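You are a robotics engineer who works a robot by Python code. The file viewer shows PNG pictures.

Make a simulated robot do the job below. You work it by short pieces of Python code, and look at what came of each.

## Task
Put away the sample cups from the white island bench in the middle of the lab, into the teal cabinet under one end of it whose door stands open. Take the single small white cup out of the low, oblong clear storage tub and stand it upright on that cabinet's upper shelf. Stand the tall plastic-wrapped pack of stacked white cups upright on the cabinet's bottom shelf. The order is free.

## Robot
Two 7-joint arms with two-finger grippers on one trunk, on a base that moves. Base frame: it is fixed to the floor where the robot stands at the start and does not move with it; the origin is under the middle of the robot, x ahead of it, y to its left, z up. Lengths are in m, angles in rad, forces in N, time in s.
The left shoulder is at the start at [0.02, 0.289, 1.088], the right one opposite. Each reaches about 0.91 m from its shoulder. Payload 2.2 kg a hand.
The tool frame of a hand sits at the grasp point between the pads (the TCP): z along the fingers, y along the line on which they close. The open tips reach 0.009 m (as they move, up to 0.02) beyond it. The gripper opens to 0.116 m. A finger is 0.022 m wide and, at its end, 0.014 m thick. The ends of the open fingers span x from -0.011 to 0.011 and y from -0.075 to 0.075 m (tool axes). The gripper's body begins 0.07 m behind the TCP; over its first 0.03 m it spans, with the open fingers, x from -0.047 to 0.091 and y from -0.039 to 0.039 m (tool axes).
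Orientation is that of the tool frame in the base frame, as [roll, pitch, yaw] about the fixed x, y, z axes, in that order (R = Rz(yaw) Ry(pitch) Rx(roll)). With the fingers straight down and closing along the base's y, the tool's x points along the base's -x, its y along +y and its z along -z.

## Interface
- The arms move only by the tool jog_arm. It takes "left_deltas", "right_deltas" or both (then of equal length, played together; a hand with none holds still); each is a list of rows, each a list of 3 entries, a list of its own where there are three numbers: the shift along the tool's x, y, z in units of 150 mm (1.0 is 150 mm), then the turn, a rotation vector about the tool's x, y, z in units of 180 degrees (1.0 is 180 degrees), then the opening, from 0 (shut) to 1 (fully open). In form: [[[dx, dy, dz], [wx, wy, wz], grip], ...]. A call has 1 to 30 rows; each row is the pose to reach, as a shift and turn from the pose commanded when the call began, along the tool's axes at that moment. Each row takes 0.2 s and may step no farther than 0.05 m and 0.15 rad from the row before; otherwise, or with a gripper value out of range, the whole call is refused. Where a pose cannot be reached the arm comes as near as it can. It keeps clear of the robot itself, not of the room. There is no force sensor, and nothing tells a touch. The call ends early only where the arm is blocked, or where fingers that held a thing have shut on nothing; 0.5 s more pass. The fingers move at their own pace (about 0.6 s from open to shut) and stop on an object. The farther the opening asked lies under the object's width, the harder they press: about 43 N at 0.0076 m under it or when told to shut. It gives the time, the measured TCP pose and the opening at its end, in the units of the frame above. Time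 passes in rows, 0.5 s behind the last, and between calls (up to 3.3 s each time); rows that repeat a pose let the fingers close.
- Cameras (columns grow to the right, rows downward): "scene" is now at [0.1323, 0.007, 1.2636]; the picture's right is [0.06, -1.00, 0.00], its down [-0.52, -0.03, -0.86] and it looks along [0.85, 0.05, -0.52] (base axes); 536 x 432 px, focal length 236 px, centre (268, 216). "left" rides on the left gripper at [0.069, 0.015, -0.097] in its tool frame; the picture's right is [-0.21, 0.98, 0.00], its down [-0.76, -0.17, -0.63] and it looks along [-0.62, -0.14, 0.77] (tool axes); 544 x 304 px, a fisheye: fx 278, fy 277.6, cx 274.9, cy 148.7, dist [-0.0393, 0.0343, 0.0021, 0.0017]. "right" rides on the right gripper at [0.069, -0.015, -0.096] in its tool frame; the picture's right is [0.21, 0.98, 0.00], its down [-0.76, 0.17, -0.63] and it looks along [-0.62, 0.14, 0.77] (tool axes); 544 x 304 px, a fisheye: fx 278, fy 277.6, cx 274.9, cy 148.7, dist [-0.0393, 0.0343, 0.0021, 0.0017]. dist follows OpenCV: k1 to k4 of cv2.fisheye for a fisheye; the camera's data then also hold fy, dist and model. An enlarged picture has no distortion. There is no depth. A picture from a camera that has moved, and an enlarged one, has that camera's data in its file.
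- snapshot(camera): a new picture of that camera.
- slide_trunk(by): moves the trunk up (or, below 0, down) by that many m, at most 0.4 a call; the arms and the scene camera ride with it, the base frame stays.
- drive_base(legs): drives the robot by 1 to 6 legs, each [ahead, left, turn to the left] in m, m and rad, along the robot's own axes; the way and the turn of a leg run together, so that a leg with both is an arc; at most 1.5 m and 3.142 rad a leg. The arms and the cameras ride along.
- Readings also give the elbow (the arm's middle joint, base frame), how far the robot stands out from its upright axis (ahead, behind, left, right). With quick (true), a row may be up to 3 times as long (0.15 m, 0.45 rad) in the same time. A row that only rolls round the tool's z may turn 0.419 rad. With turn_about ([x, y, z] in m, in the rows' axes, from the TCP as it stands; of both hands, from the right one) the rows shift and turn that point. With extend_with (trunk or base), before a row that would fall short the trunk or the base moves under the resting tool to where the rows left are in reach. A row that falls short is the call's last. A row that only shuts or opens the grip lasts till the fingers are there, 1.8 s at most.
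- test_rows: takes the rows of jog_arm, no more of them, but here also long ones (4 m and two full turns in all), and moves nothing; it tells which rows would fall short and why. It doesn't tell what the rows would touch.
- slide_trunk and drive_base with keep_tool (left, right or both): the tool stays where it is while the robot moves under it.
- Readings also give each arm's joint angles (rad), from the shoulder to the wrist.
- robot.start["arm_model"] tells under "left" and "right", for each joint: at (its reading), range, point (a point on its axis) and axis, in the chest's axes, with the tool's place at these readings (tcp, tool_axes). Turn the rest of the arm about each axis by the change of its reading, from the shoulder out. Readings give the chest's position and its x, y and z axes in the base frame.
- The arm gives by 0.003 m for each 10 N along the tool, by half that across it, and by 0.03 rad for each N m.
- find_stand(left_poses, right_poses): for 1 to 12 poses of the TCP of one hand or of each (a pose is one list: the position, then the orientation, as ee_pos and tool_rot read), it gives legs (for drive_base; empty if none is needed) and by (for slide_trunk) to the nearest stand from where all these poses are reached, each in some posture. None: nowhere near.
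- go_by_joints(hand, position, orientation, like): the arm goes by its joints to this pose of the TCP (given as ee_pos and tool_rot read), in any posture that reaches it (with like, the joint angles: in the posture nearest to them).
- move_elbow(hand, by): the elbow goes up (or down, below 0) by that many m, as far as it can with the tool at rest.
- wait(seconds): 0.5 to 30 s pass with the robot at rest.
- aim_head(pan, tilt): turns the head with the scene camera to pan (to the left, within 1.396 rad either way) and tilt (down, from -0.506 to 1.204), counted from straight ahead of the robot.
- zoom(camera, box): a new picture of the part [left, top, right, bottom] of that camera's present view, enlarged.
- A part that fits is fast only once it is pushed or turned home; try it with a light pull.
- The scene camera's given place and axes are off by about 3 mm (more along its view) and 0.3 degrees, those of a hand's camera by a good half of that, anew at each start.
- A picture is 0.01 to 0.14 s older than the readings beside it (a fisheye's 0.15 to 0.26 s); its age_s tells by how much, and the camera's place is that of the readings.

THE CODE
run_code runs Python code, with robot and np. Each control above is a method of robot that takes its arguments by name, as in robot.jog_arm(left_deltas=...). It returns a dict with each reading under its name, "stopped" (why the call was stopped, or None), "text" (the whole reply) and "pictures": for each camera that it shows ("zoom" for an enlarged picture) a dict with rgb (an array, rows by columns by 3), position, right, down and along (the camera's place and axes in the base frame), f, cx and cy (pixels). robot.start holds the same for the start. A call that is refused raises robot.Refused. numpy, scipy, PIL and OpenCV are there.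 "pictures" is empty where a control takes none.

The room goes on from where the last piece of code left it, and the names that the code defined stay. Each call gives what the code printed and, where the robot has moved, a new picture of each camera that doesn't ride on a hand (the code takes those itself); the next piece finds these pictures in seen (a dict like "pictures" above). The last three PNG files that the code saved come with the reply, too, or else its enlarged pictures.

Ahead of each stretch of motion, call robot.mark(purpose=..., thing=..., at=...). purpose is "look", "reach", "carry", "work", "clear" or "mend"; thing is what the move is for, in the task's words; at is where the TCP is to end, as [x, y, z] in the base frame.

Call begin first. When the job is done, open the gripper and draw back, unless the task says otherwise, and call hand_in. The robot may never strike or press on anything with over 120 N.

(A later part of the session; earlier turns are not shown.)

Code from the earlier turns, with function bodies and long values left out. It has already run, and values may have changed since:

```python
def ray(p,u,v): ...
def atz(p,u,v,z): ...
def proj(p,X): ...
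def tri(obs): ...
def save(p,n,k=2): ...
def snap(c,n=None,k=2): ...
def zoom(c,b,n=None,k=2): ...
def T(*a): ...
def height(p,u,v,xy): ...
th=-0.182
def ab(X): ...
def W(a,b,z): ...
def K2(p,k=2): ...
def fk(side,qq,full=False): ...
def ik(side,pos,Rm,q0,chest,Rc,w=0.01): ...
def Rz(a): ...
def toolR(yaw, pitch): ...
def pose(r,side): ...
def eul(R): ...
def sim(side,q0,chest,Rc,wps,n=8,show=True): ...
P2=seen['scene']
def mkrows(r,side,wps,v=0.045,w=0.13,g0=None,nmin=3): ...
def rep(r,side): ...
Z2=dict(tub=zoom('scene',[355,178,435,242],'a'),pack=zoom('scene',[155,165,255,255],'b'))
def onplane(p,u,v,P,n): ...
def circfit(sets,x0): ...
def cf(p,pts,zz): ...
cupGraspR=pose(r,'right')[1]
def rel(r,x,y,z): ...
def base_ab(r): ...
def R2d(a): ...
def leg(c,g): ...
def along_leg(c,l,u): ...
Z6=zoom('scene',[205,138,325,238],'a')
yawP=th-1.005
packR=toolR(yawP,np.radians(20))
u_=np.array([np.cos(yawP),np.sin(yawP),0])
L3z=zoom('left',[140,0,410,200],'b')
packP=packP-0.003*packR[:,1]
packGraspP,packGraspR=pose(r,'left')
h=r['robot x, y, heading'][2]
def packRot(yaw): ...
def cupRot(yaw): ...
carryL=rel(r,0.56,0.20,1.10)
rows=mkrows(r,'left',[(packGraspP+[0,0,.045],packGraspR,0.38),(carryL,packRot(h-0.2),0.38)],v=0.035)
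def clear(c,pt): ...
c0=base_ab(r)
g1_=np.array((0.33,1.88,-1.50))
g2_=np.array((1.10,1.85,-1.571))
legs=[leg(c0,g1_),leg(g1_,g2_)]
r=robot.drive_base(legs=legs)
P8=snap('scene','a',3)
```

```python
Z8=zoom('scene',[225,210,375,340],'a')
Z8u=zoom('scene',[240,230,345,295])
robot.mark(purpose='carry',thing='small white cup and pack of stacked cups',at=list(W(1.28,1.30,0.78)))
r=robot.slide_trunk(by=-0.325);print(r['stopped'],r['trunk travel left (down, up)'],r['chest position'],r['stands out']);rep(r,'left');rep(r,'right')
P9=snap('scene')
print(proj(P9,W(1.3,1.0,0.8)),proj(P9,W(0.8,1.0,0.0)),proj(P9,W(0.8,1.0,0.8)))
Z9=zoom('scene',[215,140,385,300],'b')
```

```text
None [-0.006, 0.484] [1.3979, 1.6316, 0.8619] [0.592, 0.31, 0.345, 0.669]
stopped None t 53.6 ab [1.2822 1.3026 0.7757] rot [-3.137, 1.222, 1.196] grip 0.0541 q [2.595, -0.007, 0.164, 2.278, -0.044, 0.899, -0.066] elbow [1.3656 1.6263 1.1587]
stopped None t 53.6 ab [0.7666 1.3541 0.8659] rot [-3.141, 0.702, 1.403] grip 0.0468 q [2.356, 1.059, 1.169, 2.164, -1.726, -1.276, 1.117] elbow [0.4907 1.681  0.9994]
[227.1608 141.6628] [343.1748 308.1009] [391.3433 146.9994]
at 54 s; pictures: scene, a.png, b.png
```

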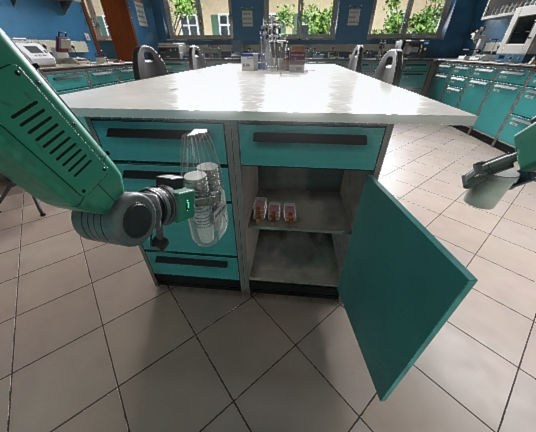

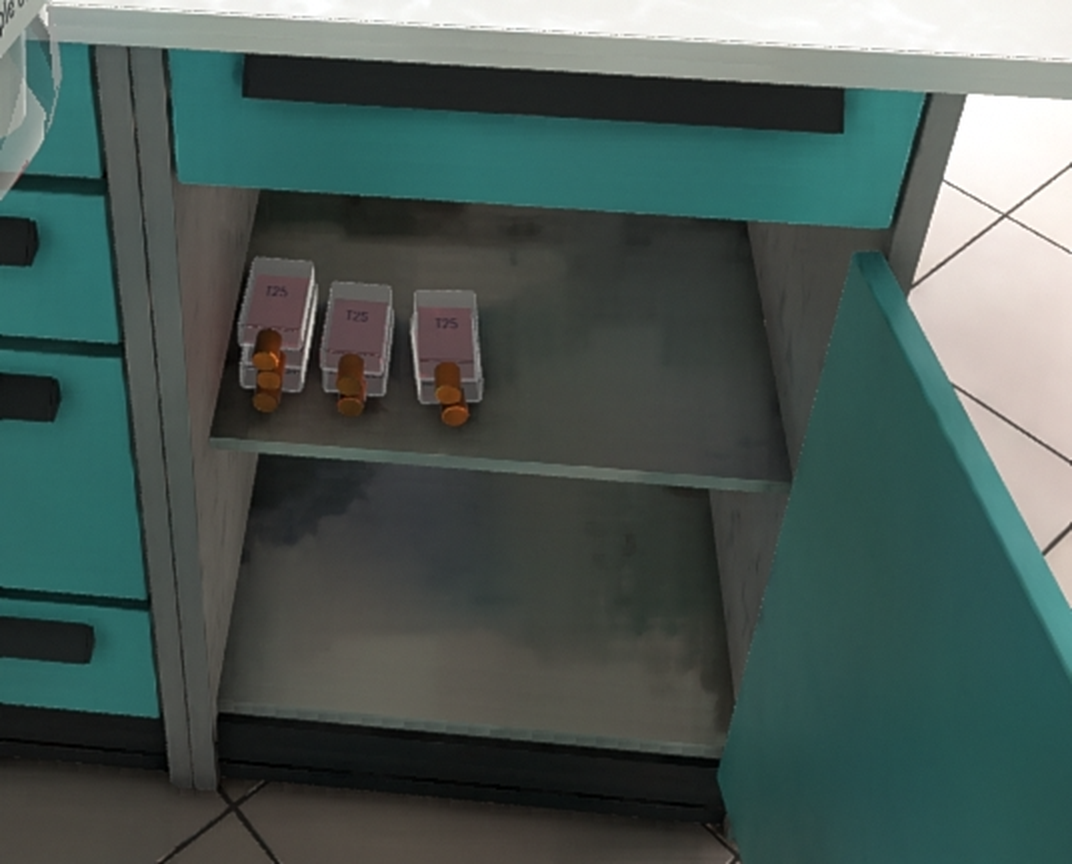

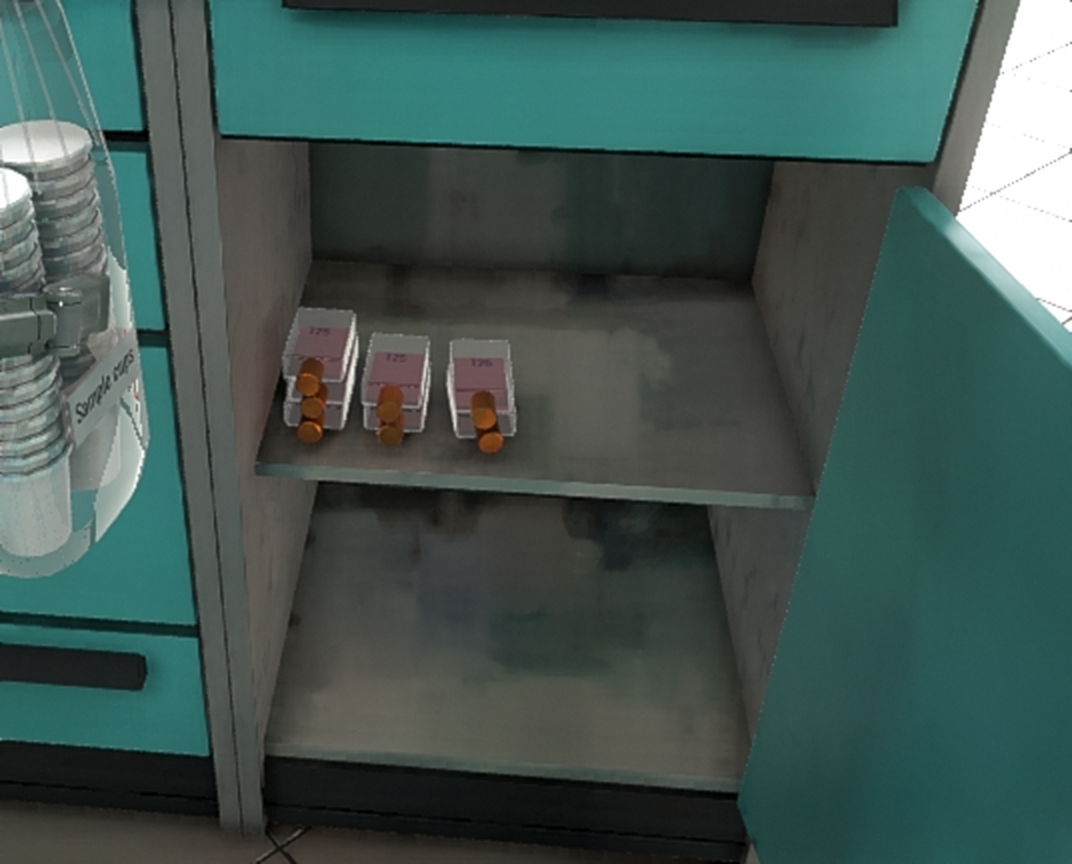

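```python
F=dict(shelfL_top=((212,437),(257,463)),shelfL_bot=((213,447),(258,474)),botL_top=((219,704),(266,743)),botL_bot=((219,712),(266,756)),drawerL=((178,182),(220,135)),drawerR=((890,228),(934,161)),handleL=((243,97),(283,8)),handleR=((843,133),(897,27)),cap=((454,414),(490,441)),flaskR=((483,402),(515,436)),doorH=((856,253),(898,188)),doorHb=((718,778),(738,803)),foot=((217,789),(264,833)))
for n,(x1,x2) in F.items():
    X,e=T((Z8,*x1,2),(Z9,*x2,2));print(n,ab(X),e)
print('door tip',ab(T((P8,1224,1092,3),(P9,471,279,1))[0]),'corner',ab(T((P8,1280,668,3),(P9,478,116,1))[0]))
z9=K2(Z9);z8=K2(Z8)
for zz in (0.46,0.47,0.48): print(zz,ab(atz(z9,815,497,zz)),ab(atz(z8,790,482,zz)),ab(atz(z9,752,282,zz)))
for zz in (0.14,0.15,0.16): print(zz,ab(atz(z9,742,780,zz)),ab(atz(z8,722,748,zz)))
R5=snap('right','r',2);L6=snap('left','l',2)
```

```text
shelfL_top [1.2678 0.9106 0.4015] [array([-0.1,  0. ]), array([ 0.1, -0. ])]
shelfL_bot [1.2674 0.9112 0.3907] [array([-0.1,  0. ]), array([ 0.1, -0. ])]
botL_top [1.266  0.9565 0.1137] [array([0.1, 0. ]), array([-0.1,  0. ])]
botL_bot [1.2699 0.9423 0.0786] [array([0., 0.]), array([-0.,  0.])]
drawerL [1.2659 0.9707 0.7111] [array([ 0.1, -0. ]), array([-0.1, -0. ])]
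drawerR [0.8222 0.9702 0.7133] [array([0.1, 0. ]), array([-0. , -0.1])]
handleL [1.217  0.9968 0.8022] [array([ 0., -0.]), array([ 0., -0.])]
handleR [0.87   0.994  0.8018] [array([0.3, 0. ]), array([-0.2, -0.1])]
cap [1.0795 0.8801 0.4165] [array([0.3, 0. ]), array([-0.3, -0. ])]
flaskR [1.0577 0.8543 0.4045] [array([-0.2, -0. ]), array([0.2, 0. ])]
doorH [0.8413 0.9778 0.6979] [array([-0.2, -0.1]), array([0.3, 0. ])]
doorHb [0.8438 0.9786 0.1144] [array([0.2, 0.1]), array([-0.2, -0.1])]
foot [ 1.2719  0.9642 -0.0076] [array([-0.1,  0. ]), array([0.1, 0. ])]
door tip [0.7628 1.412  0.7009] corner [0.6439 1.061  0.9028]
0.46 [0.8461 0.9839 0.46  ] [0.8394 0.9573 0.46  ] [0.8465 0.6651 0.46  ]
0.47 [0.8503 0.997  0.47  ] [0.8421 0.966  0.47  ] [0.8508 0.6837 0.47  ]
0.48 [0.8546 1.01   0.48  ] [0.8449 0.9746 0.48  ] [0.855  0.7023 0.48  ]
0.14 [0.8437 0.9746 0.14  ] [0.8434 0.9673 0.14  ]
0.15 [0.8465 0.9831 0.15  ] [0.8454 0.9736 0.15  ]
0.16 [0.8492 0.9916 0.16  ] [0.8474 0.9799 0.16  ]
at 54 s; pictures: r.png, l.png
```

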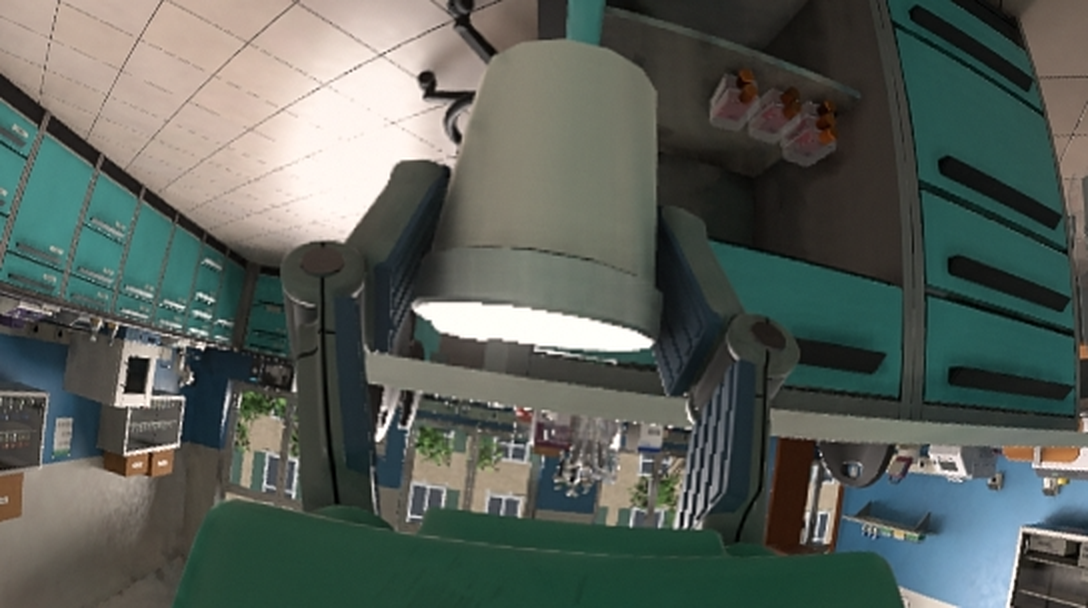

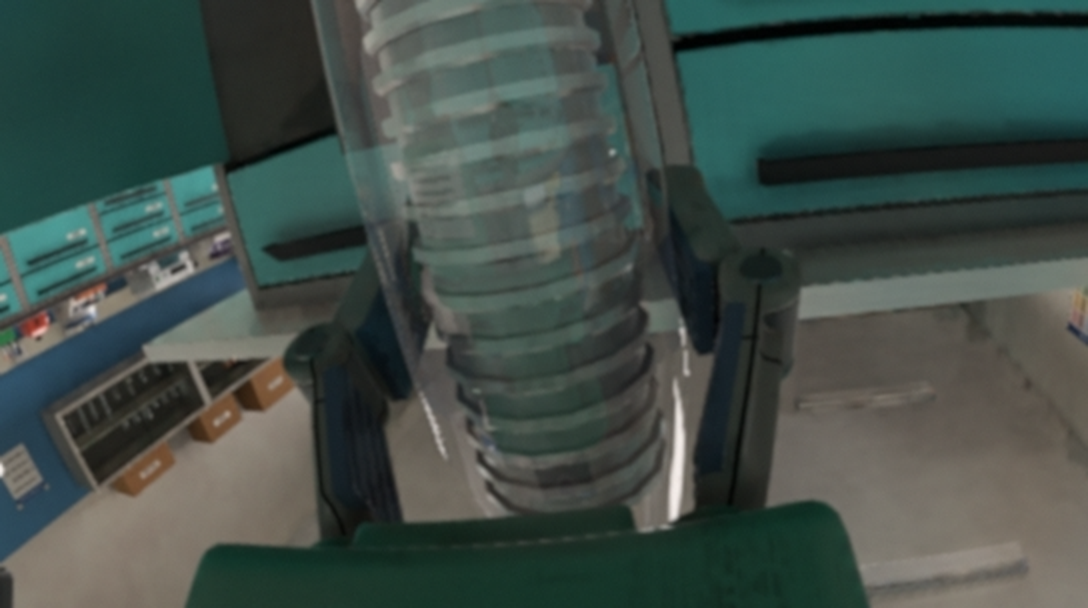

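```python
R5z=zoom('right',[290,0,480,170],'r')
Z9a=zoom('scene',[245,190,305,240],'a')
Z9b=zoom('scene',[235,262,290,306],'b')
```

```text
at 54 s; pictures: r.png, a.png, b.png
```

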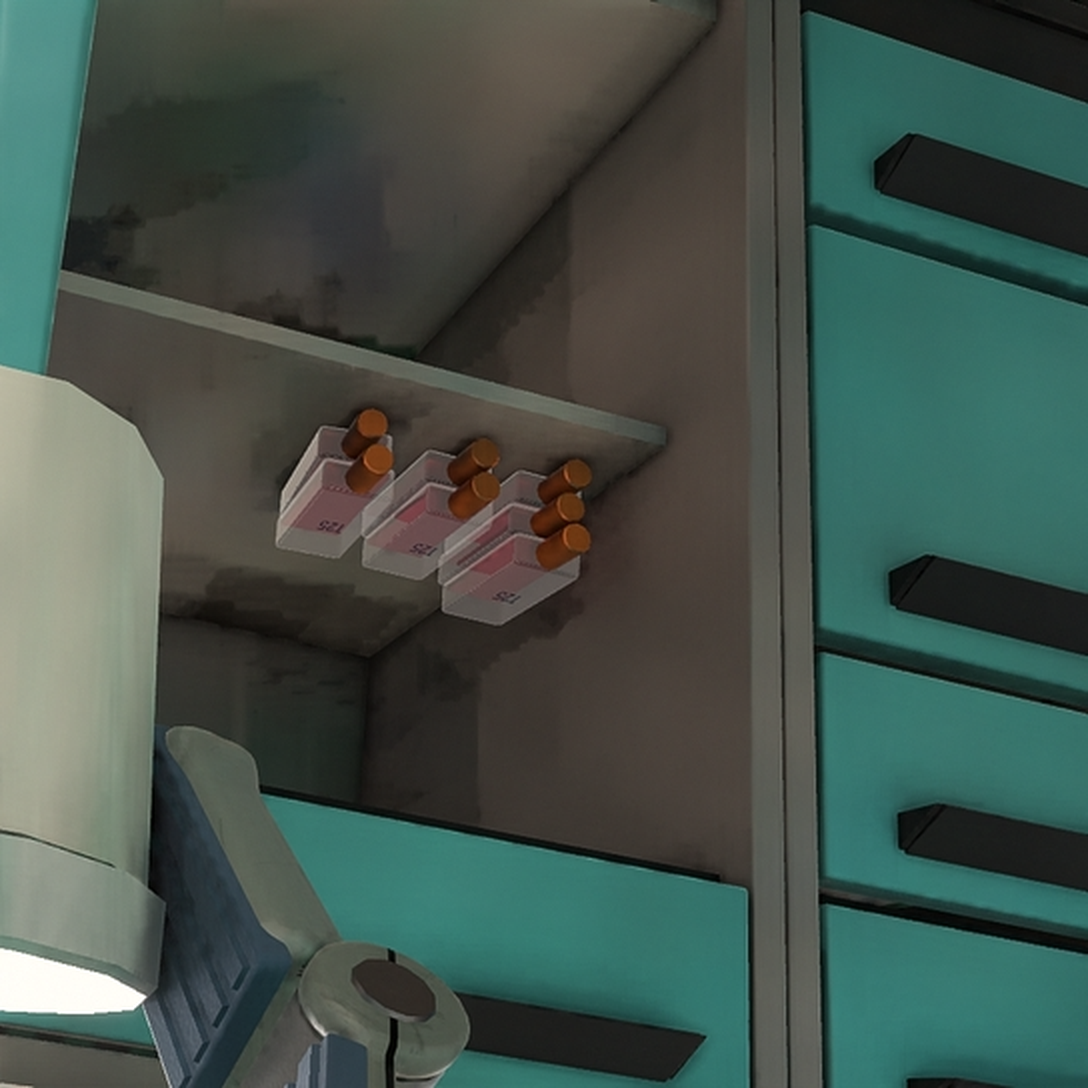

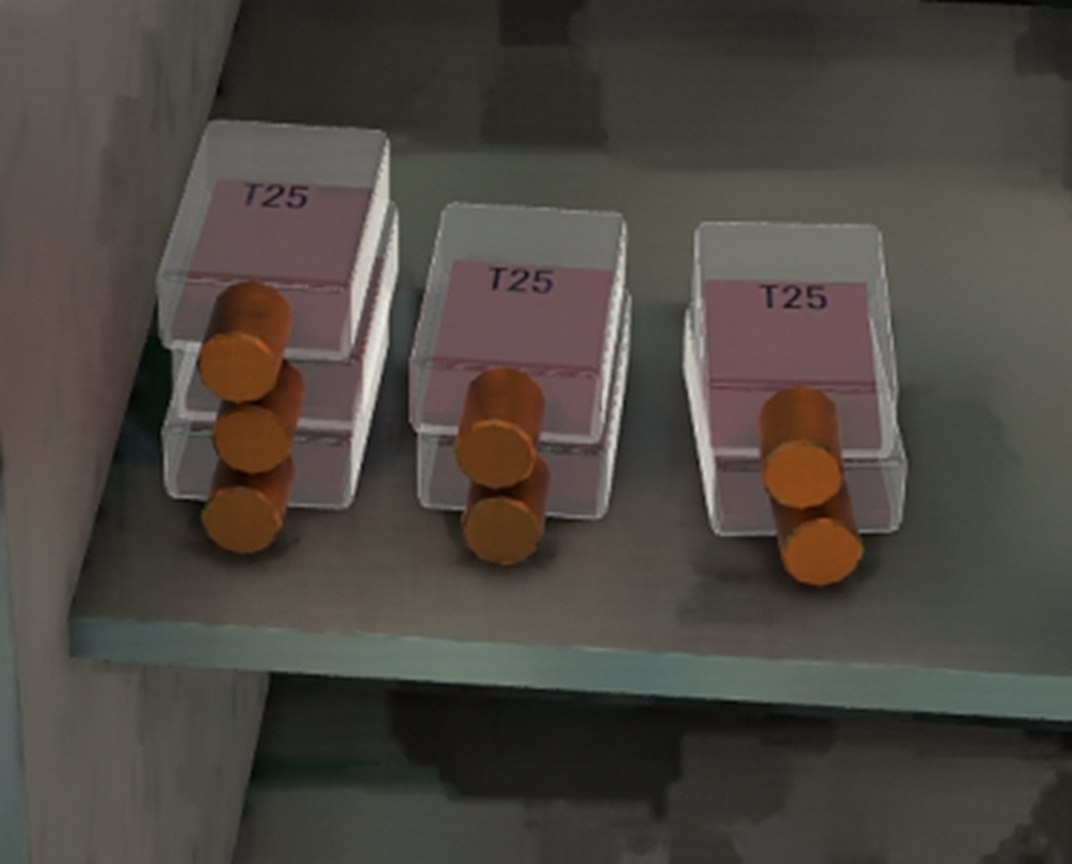

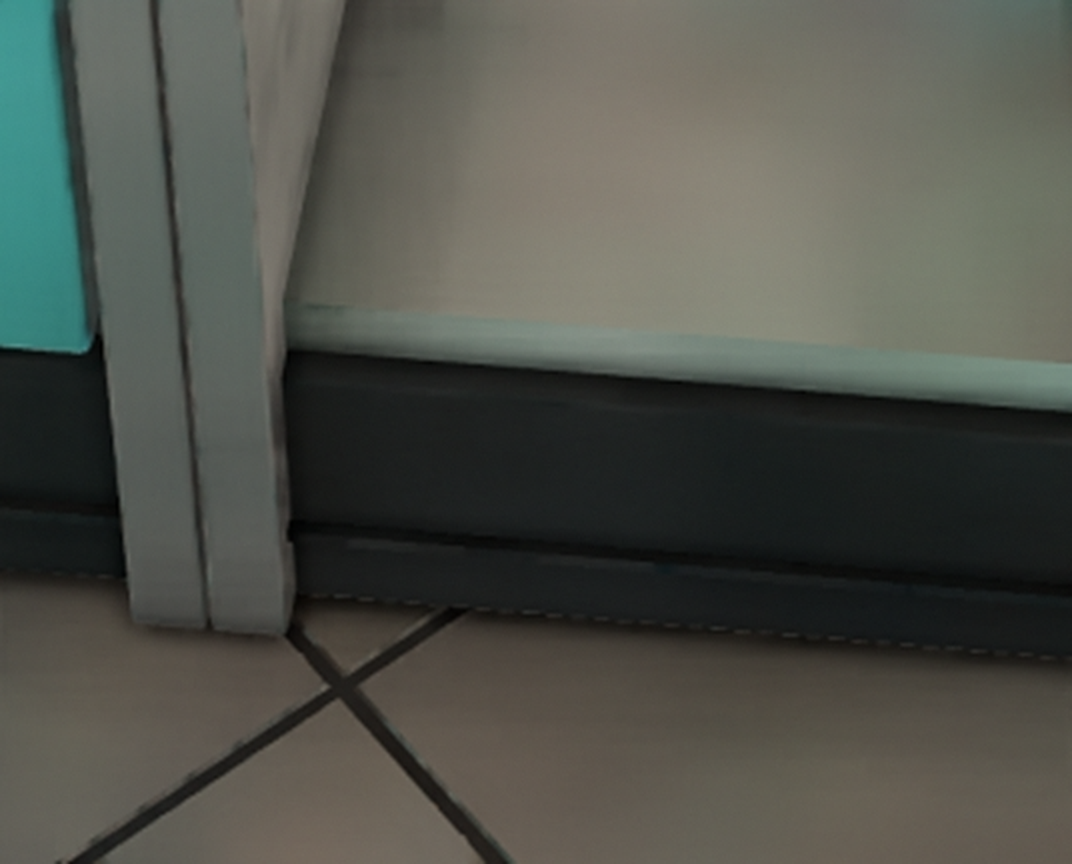

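```python
G=dict(shelf_top=[(Z8,212,437,2),(Z9a,70,617,2),(R5z,667,447,2)],shelf_bot=[(Z8,213,447,2),(Z9a,73,657,2),(R5z,666,428,2)],cap=[(Z8,454,414,2),(Z9a,821,551,2),(R5z,372,423,2)],cap3=[(Z8,266,357,2),(Z9a,241,367,2),(R5z,576,539,2)],bot=[(Z8,219,703,2),(Z9b,286,303,2),(R5z,717,24,2)],drawer=[(Z8,178,182,2),(Z9,220,135,2),(R5z,748,887,2)])
for n,o in G.items():
    X,e=T(*o);print(n,ab(X),e,ab(T(*o[1:])[0]))
print('tile cross',ab(T((Z8,234,808,2),(Z9b,341,686,2))[0]),ab(atz(K2(Z9b),280,636,0)))
```

```text
shelf_top [1.2684 0.9123 0.401 ] [array([-0.7,  1.1]), array([1.2, 3. ]), array([-1.5,  2.5])] [1.2687 0.9133 0.4008]
shelf_bot [1.2687 0.9104 0.3864] [array([-0.7,  1.4]), array([1.2, 3.3]), array([-1.9,  3. ])] [1.2688 0.9121 0.3864]
cap [1.0795 0.8764 0.4099] [array([0.3, 1.1]), array([-1.5,  4.1]), array([-1.4,  3. ])] [1.0784 0.8804 0.4119]
cap3 [1.2281 0.8812 0.4607] [array([-0.4,  1.7]), array([-0.8,  2.2]), array([-2. ,  2.6])] [1.227  0.885  0.4618]
bot [1.2678 0.9513 0.1059] [array([-0.3,  0.3]), array([1.6, 4.3]), array([-0.9,  2.6])] [1.2682 0.9513 0.1054]
drawer [1.266  0.9721 0.7105] [array([-0.2,  1. ]), array([-0.4,  0.9]), array([-1.7,  1.9])] [1.2652 0.9742 0.7107]
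tile cross [ 1.2535  0.9821 -0.0038] [1.2718 0.9712 0.    ]
at 54 s; pictures: none, as the robot has not moved
```

```python
YC=th-np.pi/2   # heading into the cabinet
packT=W(1.10,0.87,0.226);packTR=packRot(YC-0.35)
doorpts=[(0.843+(0.763-0.843)*u,0.978+(1.412-0.978)*u) for u in np.linspace(0,1,10)]
b2=np.array([0.0999,0.0874,0]);h2=1.017
for g in [(1.22,1.52,-2.27),(1.21,1.52,-2.37),(1.2,1.52,-2.5)]:
    g=np.array(g);print(g,'door',round(min(clear(g,p_) for p_ in doorpts),3))
    Rb=Rz(th+g[2])
    for X in (W(1.1,.86,.107),W(1.1,.86,.36)):
        lo=Rb.T@(X-W(g[0],g[1],0));m=lo*[1,-1,1]+[0,0,0.326];print('  rel',lo.round(2),'mirror px',proj(P2,b2+Rz(h2)@m).round())
    uu=np.array([np.cos(YC-.35),np.sin(YC-.35),0])
    pre1=packT-0.22*uu+[0,0,.16];print('  pre rel',(Rb.T@(pre1-W(g[0],g[1],0))).round(2),'wrist rel at entry',(Rb.T@(packT-0.35*uu-W(g[0],g[1],0))).round(2))
    sim('left',r['left_joint angles'],W(g[0],g[1],0.862),Rb,[(pre1,packTR),(packT-0.155*uu+[0,0,.014],packTR),(packT,packTR)],n=12)
```

```text
[ 1.22  1.52 -2.27] door 0.07
  rel [0.58 0.33 0.11] mirror px [219. 365.]
  rel [0.58 0.33 0.36] mirror px [212. 321.]
  pre rel [0.37 0.25 0.39] wrist rel at entry [0.25 0.21 0.23]
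  q [ 1.32 -0.15  0.18  1.93  0.51  1.85  0.1 ] err 0.000 sh [1.43 1.32 0.86] el [1.17 1.1  0.74] wr [1.24 1.26 0.46]
  q [ 1.   -0.11  0.08  1.26  0.42  1.51 -0.01] err 0.000 sh [1.43 1.32 0.86] el [1.21 1.13 0.64] wr [1.22 1.2  0.31]
  q [ 0.91 -0.03  0.05  0.69  0.4   1.03 -0.14] err 0.000 sh [1.43 1.32 0.86] el [1.25 1.12 0.62] wr [1.17 1.05 0.3 ]
[ 1.21  1.52 -2.37] door 0.086
  rel [0.54 0.4  0.11] mirror px [239. 360.]
  rel [0.54 0.4  0.36] mirror px [235. 316.]
  pre rel [0.33 0.29 0.39] wrist rel at entry [0.22 0.24 0.23]
  q [ 1.27 -0.07  0.17  1.98  0.53  1.93  0.18] err 0.000 sh [1.4  1.3  0.86] el [1.14 1.09 0.73] wr [1.24 1.26 0.46]
  q [ 0.98 -0.04  0.09  1.33  0.44  1.58  0.07] err 0.000 sh [1.4  1.3  0.86] el [1.18 1.12 0.64] wr [1.22 1.2  0.31]
  q [ 0.96  0.05  0.04  0.88  0.4   1.14 -0.04] err 0.000 sh [1.4  1.3  0.86] el [1.21 1.1  0.63] wr [1.17 1.05 0.3 ]
[ 1.2   1.52 -2.5 ] door 0.105
  rel [0.48 0.47 0.11] mirror px [264. 357.]
  rel [0.48 0.47 0.36] mirror px [263. 313.]
  pre rel [0.29 0.34 0.39] wrist rel at entry [0.18 0.27 0.23]
  q [ 1.21 -0.03  0.13  2.03  0.63  1.98  0.35] err 0.000 sh [1.36 1.28 0.86] el [1.08 1.1  0.71] wr [1.24 1.26 0.46]
  q [ 0.95 -0.01  0.04  1.4   0.54  1.63  0.21] err 0.000 sh [1.36 1.28 0.86] el [1.13 1.12 0.63] wr [1.22 1.2  0.31]
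  q [ 0.97  0.11 -0.02  1.04  0.47  1.24  0.11] err 0.000 sh [1.36 1.28 0.86] el [1.16 1.08 0.63] wr [1.17 1.05 0.3 ]
at 54 s; pictures: none, as the robot has not moved
```

```python
gP=np.array((1.17,1.59,-2.5));Rb=Rz(th+gP[2]);yA=YC-0.3;uu=np.array([np.cos(yA),np.sin(yA),0])
packT=W(1.12,0.87,0.226);packTR=packRot(yA)
pre1=packT-0.185*uu+[0,0,.07];ent=packT-0.14*uu+[0,0,.014]
print('door',min(clear(gP,p_) for p_ in doorpts))
qq=sim('left',r['left_joint angles'],W(gP[0],gP[1],0.862),Rb,[(pre1,packTR)],n=15)
sim('left',qq,W(gP[0],gP[1],0.862),Rb,[(ent,packTR),(packT,packTR)],n=12)
el=fk('left',qq,True)[2][3]
h=r['robot x, y, heading'][2]
def here(X): return rel(r,*(Rb.T@(X-W(gP[0],gP[1],0))))
Rh=Rz(h)@Rb.T@packTR
rows=mkrows(r,'left',[(here(pre1),Rh,.38),(here(ent),Rh,.38),(here(packT),Rh,.38)])
print(len(rows),robot.test_rows(left_deltas=rows)['text'])
c0=base_ab(r);l=leg(c0,gP);print(l)
pk=(Rb.T@(pre1+0.075*uu-W(gP[0],gP[1],0)))[:2]
for u in np.linspace(0,1,9):
    c=along_leg(c0,l,u);print(c.round(2),'door',round(min(clear(c,p_) for p_ in doorpts),3),'pack far end',(c[:2]+R2d(c[2])@pk).round(3),'elbow',(c[:2]+R2d(c[2])@el[:2]).round(2))
```

```text
door 0.1225934931781063
  q [1.07 0.22 0.12 1.66 0.36 1.76 0.2 ] err 0.000 sh [1.33 1.35 0.86] el [1.14 1.11 0.67] wr [1.23 1.23 0.37]
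  q [0.96 0.22 0.12 1.35 0.34 1.56 0.16] err 0.000 sh [1.33 1.35 0.86] el [1.15 1.12 0.64] wr [1.22 1.19 0.31]
  q [0.93 0.29 0.09 0.92 0.31 1.15 0.09] err 0.000 sh [1.33 1.35 0.86] el [1.18 1.11 0.63] wr [1.18 1.06 0.3 ]
20 left hand would fall short: row 4, 5, 6, 7, 8, 9, 10, 11 (row 4: joint 4 at its end (1 is at the shoulder); short by 0.045 m and 0.052 rad; another posture of the arm reaches the last pose; with extend_with the robot looks for a place from which the rows are in reach)
[0.2101358295286087, 0.21026241307298035, -0.9429999999999998]
[ 1.08  1.86 -1.56] door 0.148 pack far end [1.565 1.486] elbow [1.45 1.55]
[ 1.1   1.83 -1.67] door 0.149 pack far end [1.543 1.404] elbow [1.43 1.48]
[ 1.12  1.8  -1.79] door 0.152 pack far end [1.511 1.325] elbow [1.41 1.42]
[ 1.14  1.77 -1.91] door 0.155 pack far end [1.47 1.25] elbow [1.38 1.35]
[ 1.16  1.74 -2.03] door 0.155 pack far end [1.42  1.181] elbow [1.34 1.29]
[ 1.17  1.7  -2.15] door 0.152 pack far end [1.363 1.118] elbow [1.3  1.24]
[ 1.17  1.66 -2.26] door 0.145 pack far end [1.299 1.062] elbow [1.25 1.19]
[ 1.17  1.63 -2.38] door 0.135 pack far end [1.228 1.014] elbow [1.2  1.15]
[ 1.17  1.59 -2.5 ] door 0.123 pack far end [1.153 0.975] elbow [1.14 1.11]
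at 54 s; pictures: scene
```

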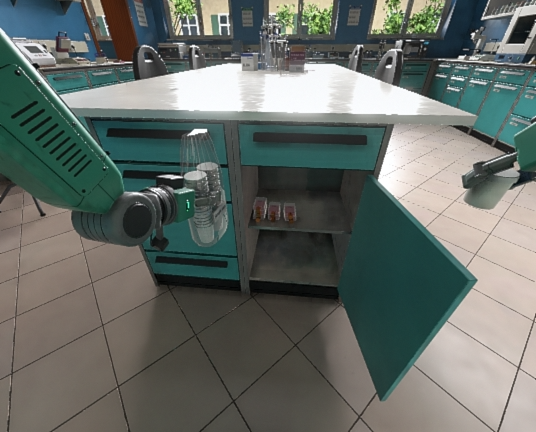

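```python
pre1=packT-0.21*uu+[0,0,.06]
via=(rel(r,0.56,0.34,0.52),packRot(h+0.2),.38)
rows=mkrows(r,'left',[via,(here(pre1),Rh,.38),(here(ent),Rh,.38),(here(packT),Rh,.38)])
print(len(rows),robot.test_rows(left_deltas=rows)['text'])
sim('left',r['left_joint angles'],np.array(r['chest position']),np.array(r['chest axes']).T,[via[:2],(here(pre1),Rh)])
print(Rb.T@(pre1-W(gP[0],gP[1],0)))
```

```text
22 every row is in reach
  q [ 1.84  0.08  0.02  1.96  0.14  1.35 -0.02] err 0.000 sh [1.37 1.84 0.86] el [1.4  1.49 0.93] wr [1.38 1.5  0.59]
  q [1.01 0.2  0.15 1.65 0.37 1.81 0.21] err 0.000 sh [1.37 1.84 0.86] el [1.44 1.56 0.65] wr [1.39 1.72 0.36]
[0.3012 0.4233 0.286 ]
at 54 s; pictures: scene
```

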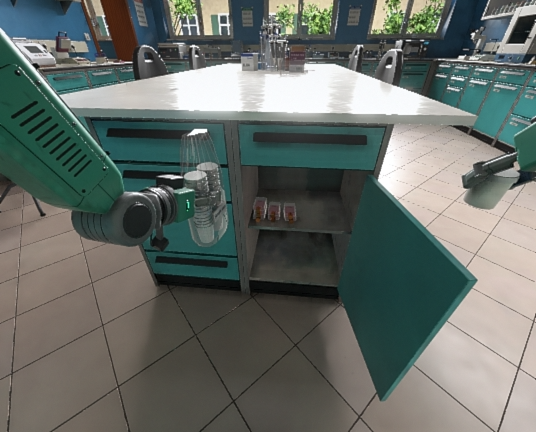

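```python
pre1=packT-0.205*uu+[0,0,.075]
robot.mark(purpose='carry',thing='plastic-wrapped pack of stacked white cups',at=list(packT))
rows=mkrows(r,'left',[via,(here(pre1),Rh,.38)])
r=robot.jog_arm(left_deltas=rows);rep(r,'left');print(r['stands out'],r['chest position'])
if r['stopped'] is None and np.linalg.norm(pose(r,'left')[0]-here(pre1))<0.02:
    r=robot.aim_head(pan=0.7,tilt=0.85)
    r=robot.drive_base(legs=[leg(base_ab(r),gP)]);print(base_ab(r));rep(r,'left');rep(r,'right')
    P10=snap('scene','a',2);L7=snap('left','l',2)
```

```text
stopped None t 57.8 ab [1.5066 1.5604 0.301 ] rot [3.133, 1.217, 2.02] grip 0.0541 q [1.063, 0.202, 0.138, 1.721, 0.384, 1.829, 0.218] elbow [1.4418 1.5492 0.6629]
[0.526, 0.31, 0.467, 0.669] [1.3977, 1.6325, 0.8612]
[ 1.1726  1.5911 -2.512 ]
stopped None t 62.2 ab [1.1763 1.0713 0.3001] rot [-3.14, 1.222, 1.081] grip 0.0541 q [1.058, 0.201, 0.14, 1.714, 0.384, 1.833, 0.222] elbow [1.1282 1.1161 0.6601]
stopped None t 62.2 ab [0.5761 1.5517 0.865 ] rot [-3.14, 0.7, 0.453] grip 0.0464 q [2.354, 1.061, 1.168, 2.164, -1.728, -1.274, 1.117] elbow [0.6841 1.9684 0.993 ]
at 62 s; pictures: scene, a.png, l.png
```

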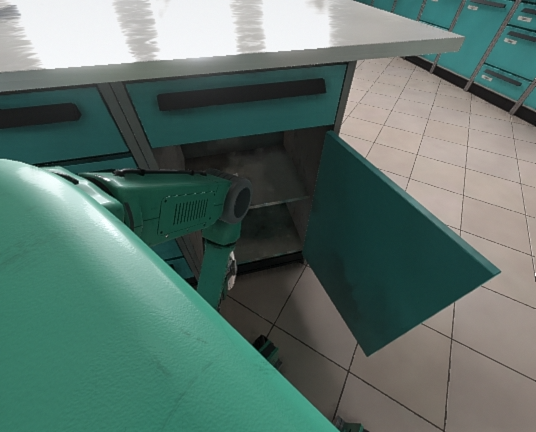

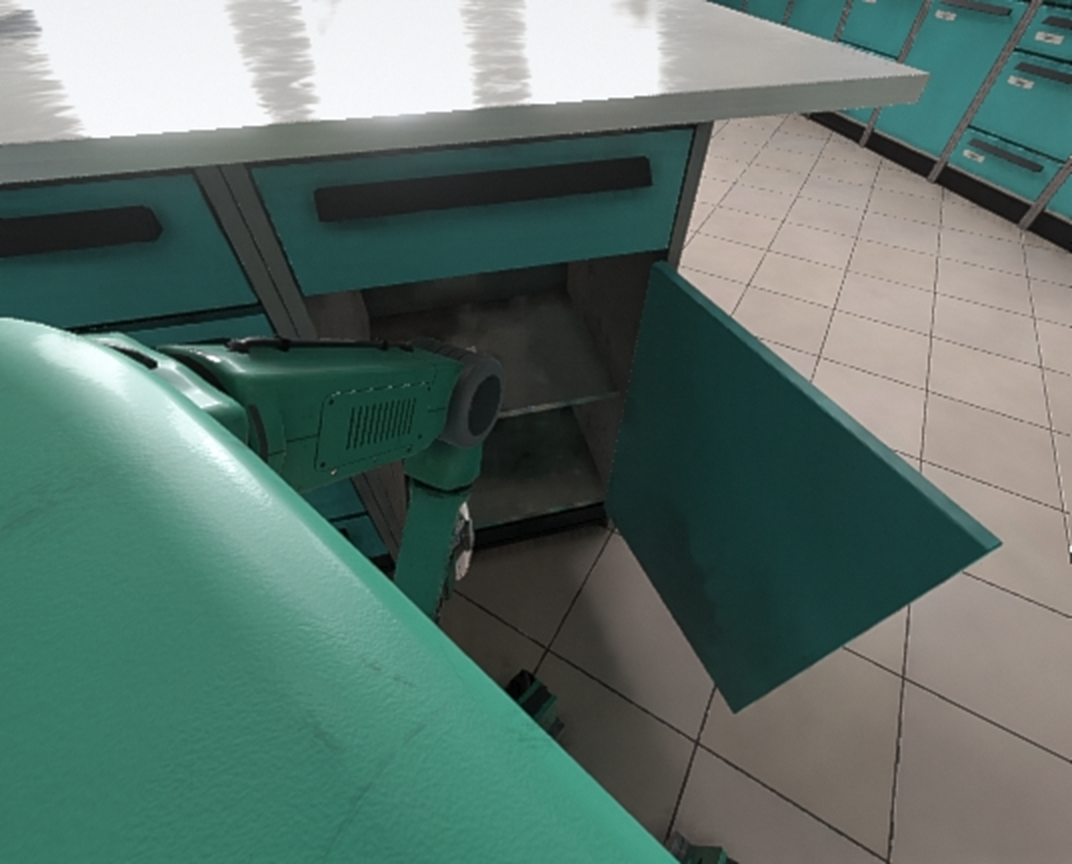

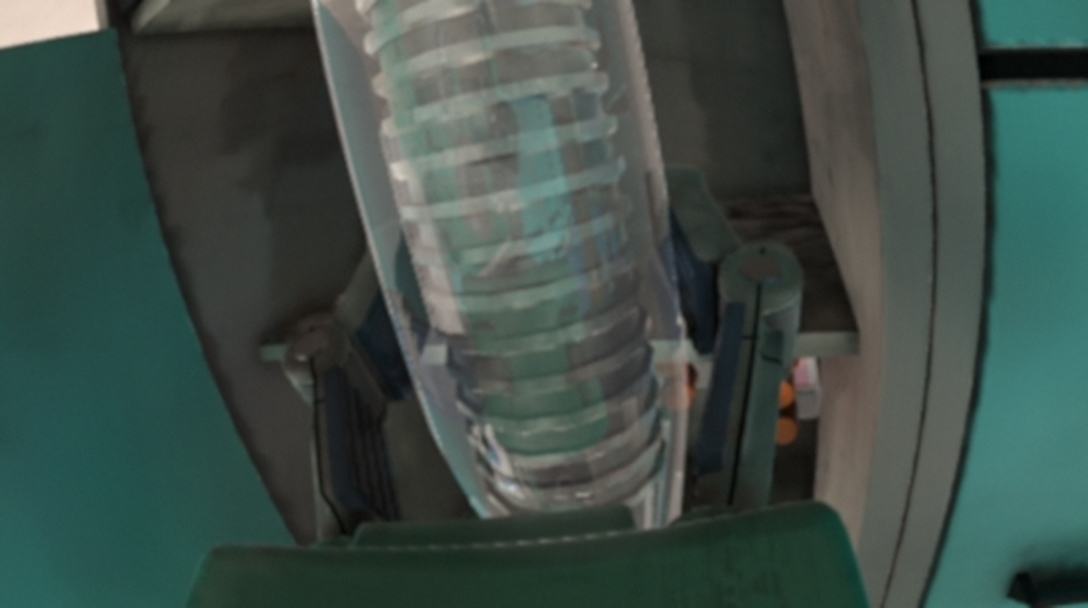

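```python
L7a=zoom('left',[340,0,544,200],'l');L7b=zoom('left',[30,0,230,200],'b');Z10=zoom('scene',[220,165,350,285],'a')
for n,X in dict(shelfLbot=W(1.2687,.911,.3864),shelfLtop=W(1.2687,.912,.401),shelfRbot=W(.82,.911,.3864),botL=W(1.268,.951,.106),botR=W(.82,.951,.106),cap3=W(1.228,.882,.461)).items(): print(n,proj(K2(L7a),X).round(),proj(K2(L7b),X).round(),proj(K2(Z10),X).round())
```

```text
shelfLbot [310. 820.] [1801.  840.] [-169.  397.]
shelfLtop [310. 861.] [1801.  888.] [-177.  379.]
shelfRbot [-610.  850.] [732. 875.] [710. 242.]
botL [ 365. -653.] [1865. -871.] [-43. 753.]
botR [-954.  278.] [331. 211.] [675. 602.]
cap3 [179. 959.] [1648. 1003.] [-122.  231.]
at 62 s; pictures: l.png, b.png, a.png
```

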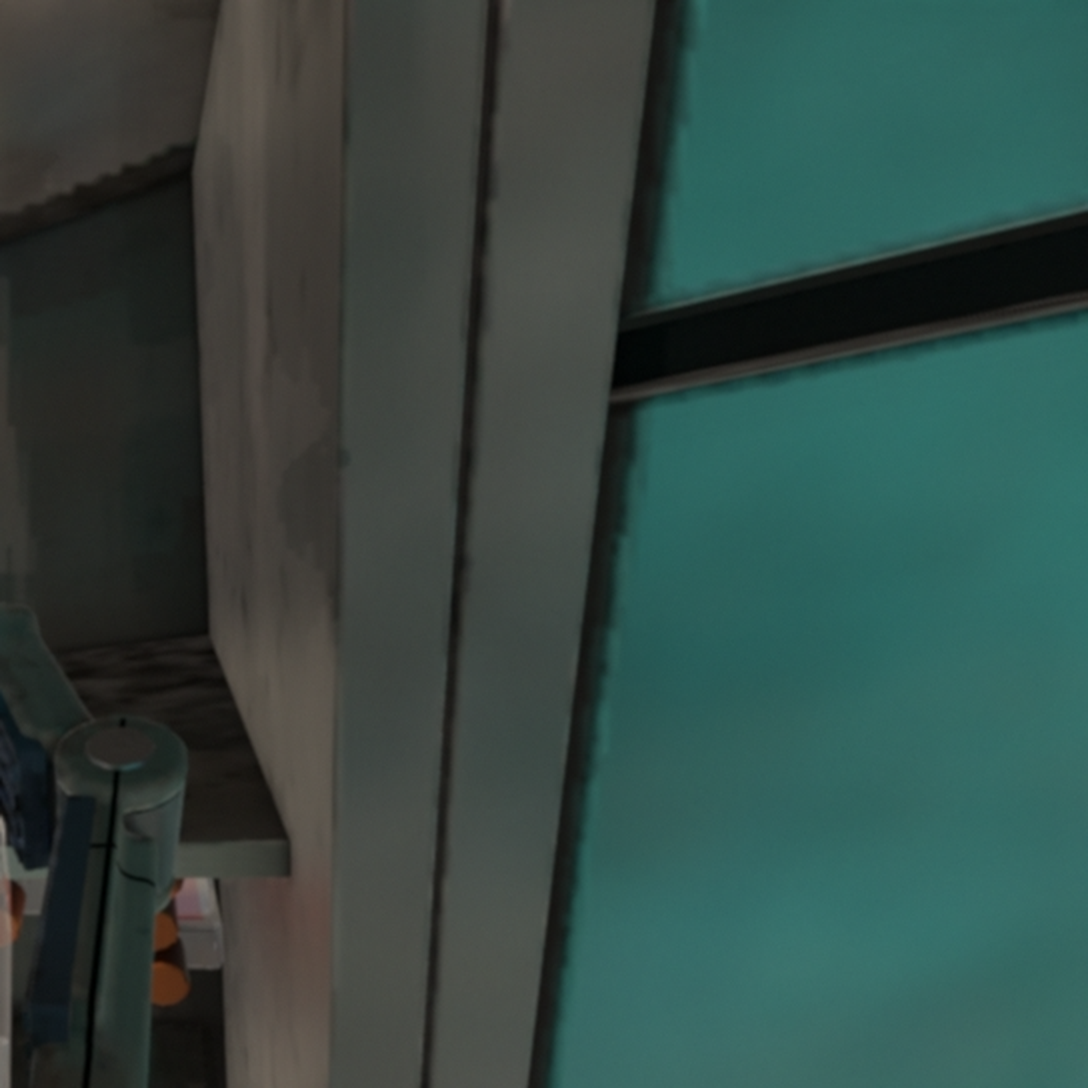

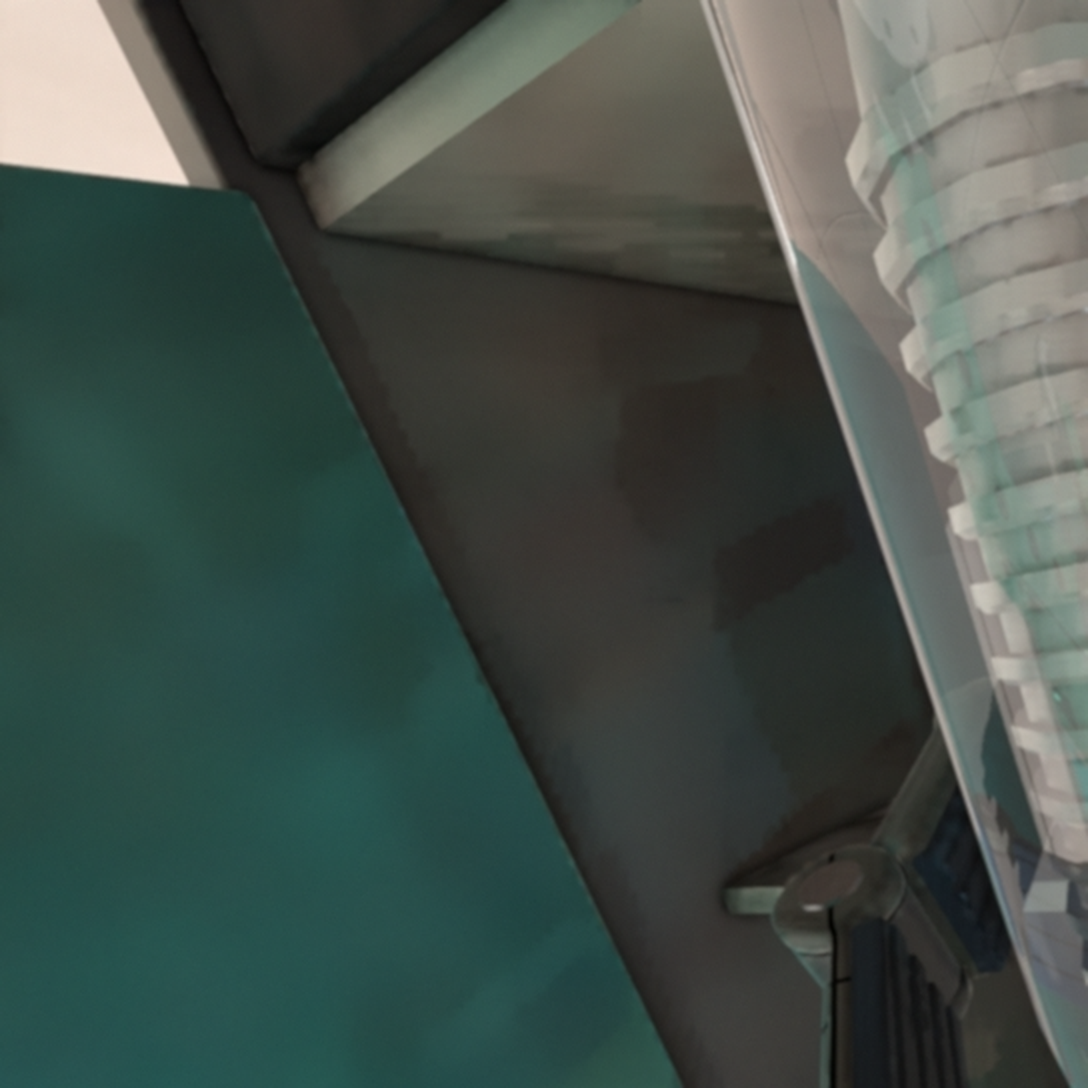

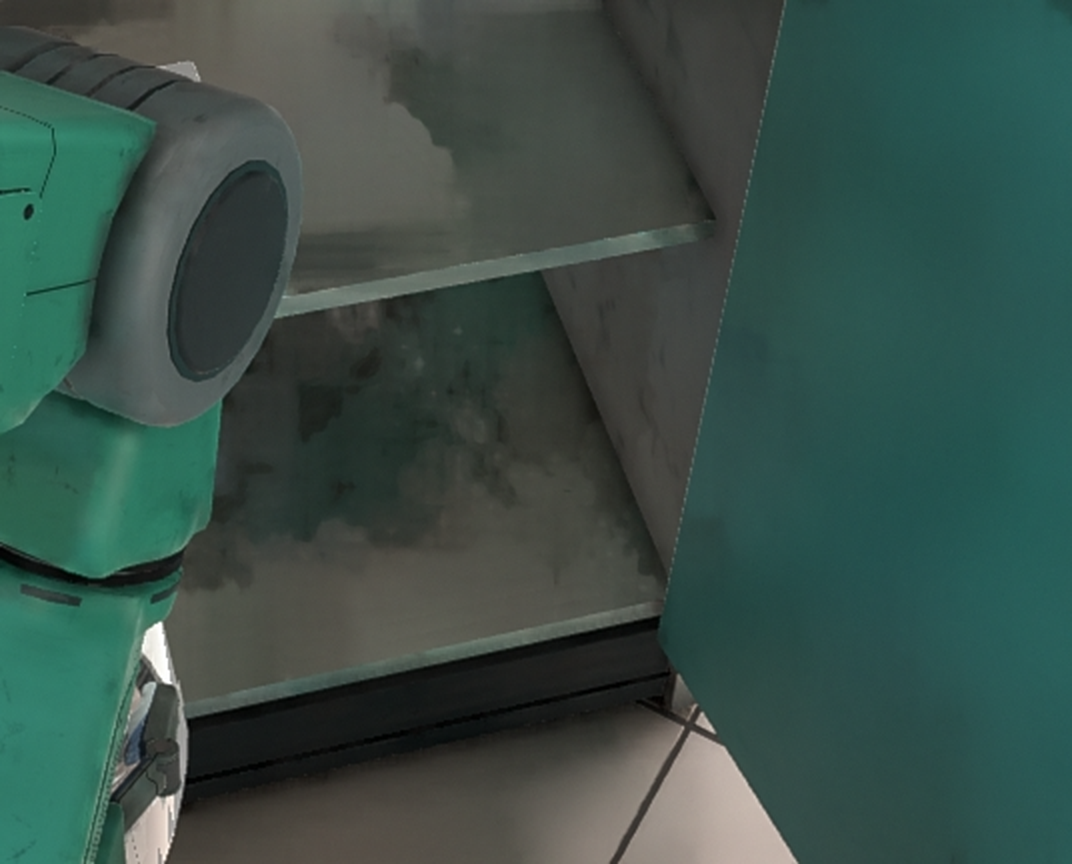

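```python
for n,o in dict(sRtop=[(Z10,716,219,2),(L7b,728,913,2)],sRbot=[(Z10,713,236,2),(L7b,723,888,2)],botR=[(Z10,676,597,2),(L7b,323,229,2)],sLbot=[(L7a,288,839,2),(Z9a,73,657,2),(R5z,666,428,2)],sLtop=[(L7a,288,875,2),(Z9a,70,617,2),(R5z,667,447,2)],cap3=[(L7a,170,984,2),(Z9a,241,367,2),(R5z,576,539,2)]).items():
    X,e=T(*o);print(n,ab(X),e)
# bench top as the left hand camera saw it, against the scene camera
print('pack foot',ab(T((L3z,466,37,2),(Z2['pack'],490,762,2),(Z6,487,760,2))[0]),'stack top',ab(T((L3z,581,663,2),(Z2['pack'],420,318,2),(Z6,477,340,2))[0]))
print('pack top',height(K2(L3z),635,903,W(.7202,.5831,0)),packGraspP)
print('corner',ab(T((L6,143,345,2),(P9,478,116,1),(P8,1280,668,3))[0]), ab(T((L6,147,360,2),(P9,478,116,1),(P8,1280,668,3),(P10,929,73,2))[0]))
```

```text
sRtop [0.8188 0.9163 0.4046] [array([2.2, 2. ]), array([3.6, 0. ])]
sRbot [0.8188 0.9146 0.3916] [array([1.5, 1.3]), array([2.5, 0. ])]
botR [0.8201 0.954  0.113 ] [array([0.8, 1.3]), array([4. , 1.4])]
sLbot [1.2646 0.917  0.3907] [array([5.1, 0.3]), array([6.4, 5. ]), array([-0.6,  2.2])]
sLtop [1.2648 0.9172 0.4041] [array([5.6, 0.8]), array([6.1, 4.4]), array([-0.9,  1.8])]
cap3 [1.2243 0.8909 0.4662] [array([ 0.3, -0.9]), array([3.7, 4.2]), array([0.8, 2.1])]
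pack foot [0.7042 0.6037 0.9086] stack top [0.7048 0.6025 1.0761]
pack top [0.8108 0.4421 1.1553] [0.8064 0.4583 1.0235]
corner [0.6285 1.0445 0.8892] [0.6404 1.0579 0.8999]
at 62 s; pictures: none, as the robot has not moved
```

```python
packT=W(1.115,0.868,0.230)
robot.mark(purpose='carry',thing='plastic-wrapped pack of stacked white cups',at=list(packT))
rows=mkrows(r,'left',[(packT-0.165*uu+[0,0,.016],packTR,.38),(packT-0.10*uu+[0,0,.014],packTR,.38),(packT+[0,0,.012],packTR,.38)],v=0.028)
r=robot.jog_arm(left_deltas=rows);rep(r,'left')
L8=snap('left','l',2);L8z=zoom('left',[90,0,420,40],'b');Z11=zoom('scene',[170,165,320,285],'a')
```

```text
stopped None t 64.6 ab [1.1152 0.867  0.2407] rot [3.141, 1.217, 1.09] grip 0.0541 q [1.007, 0.302, 0.072, 1.035, 0.309, 1.192, 0.103] elbow [1.1623 1.0973 0.651 ]
at 65 s; pictures: scene, l.png, b.png, a.png
```

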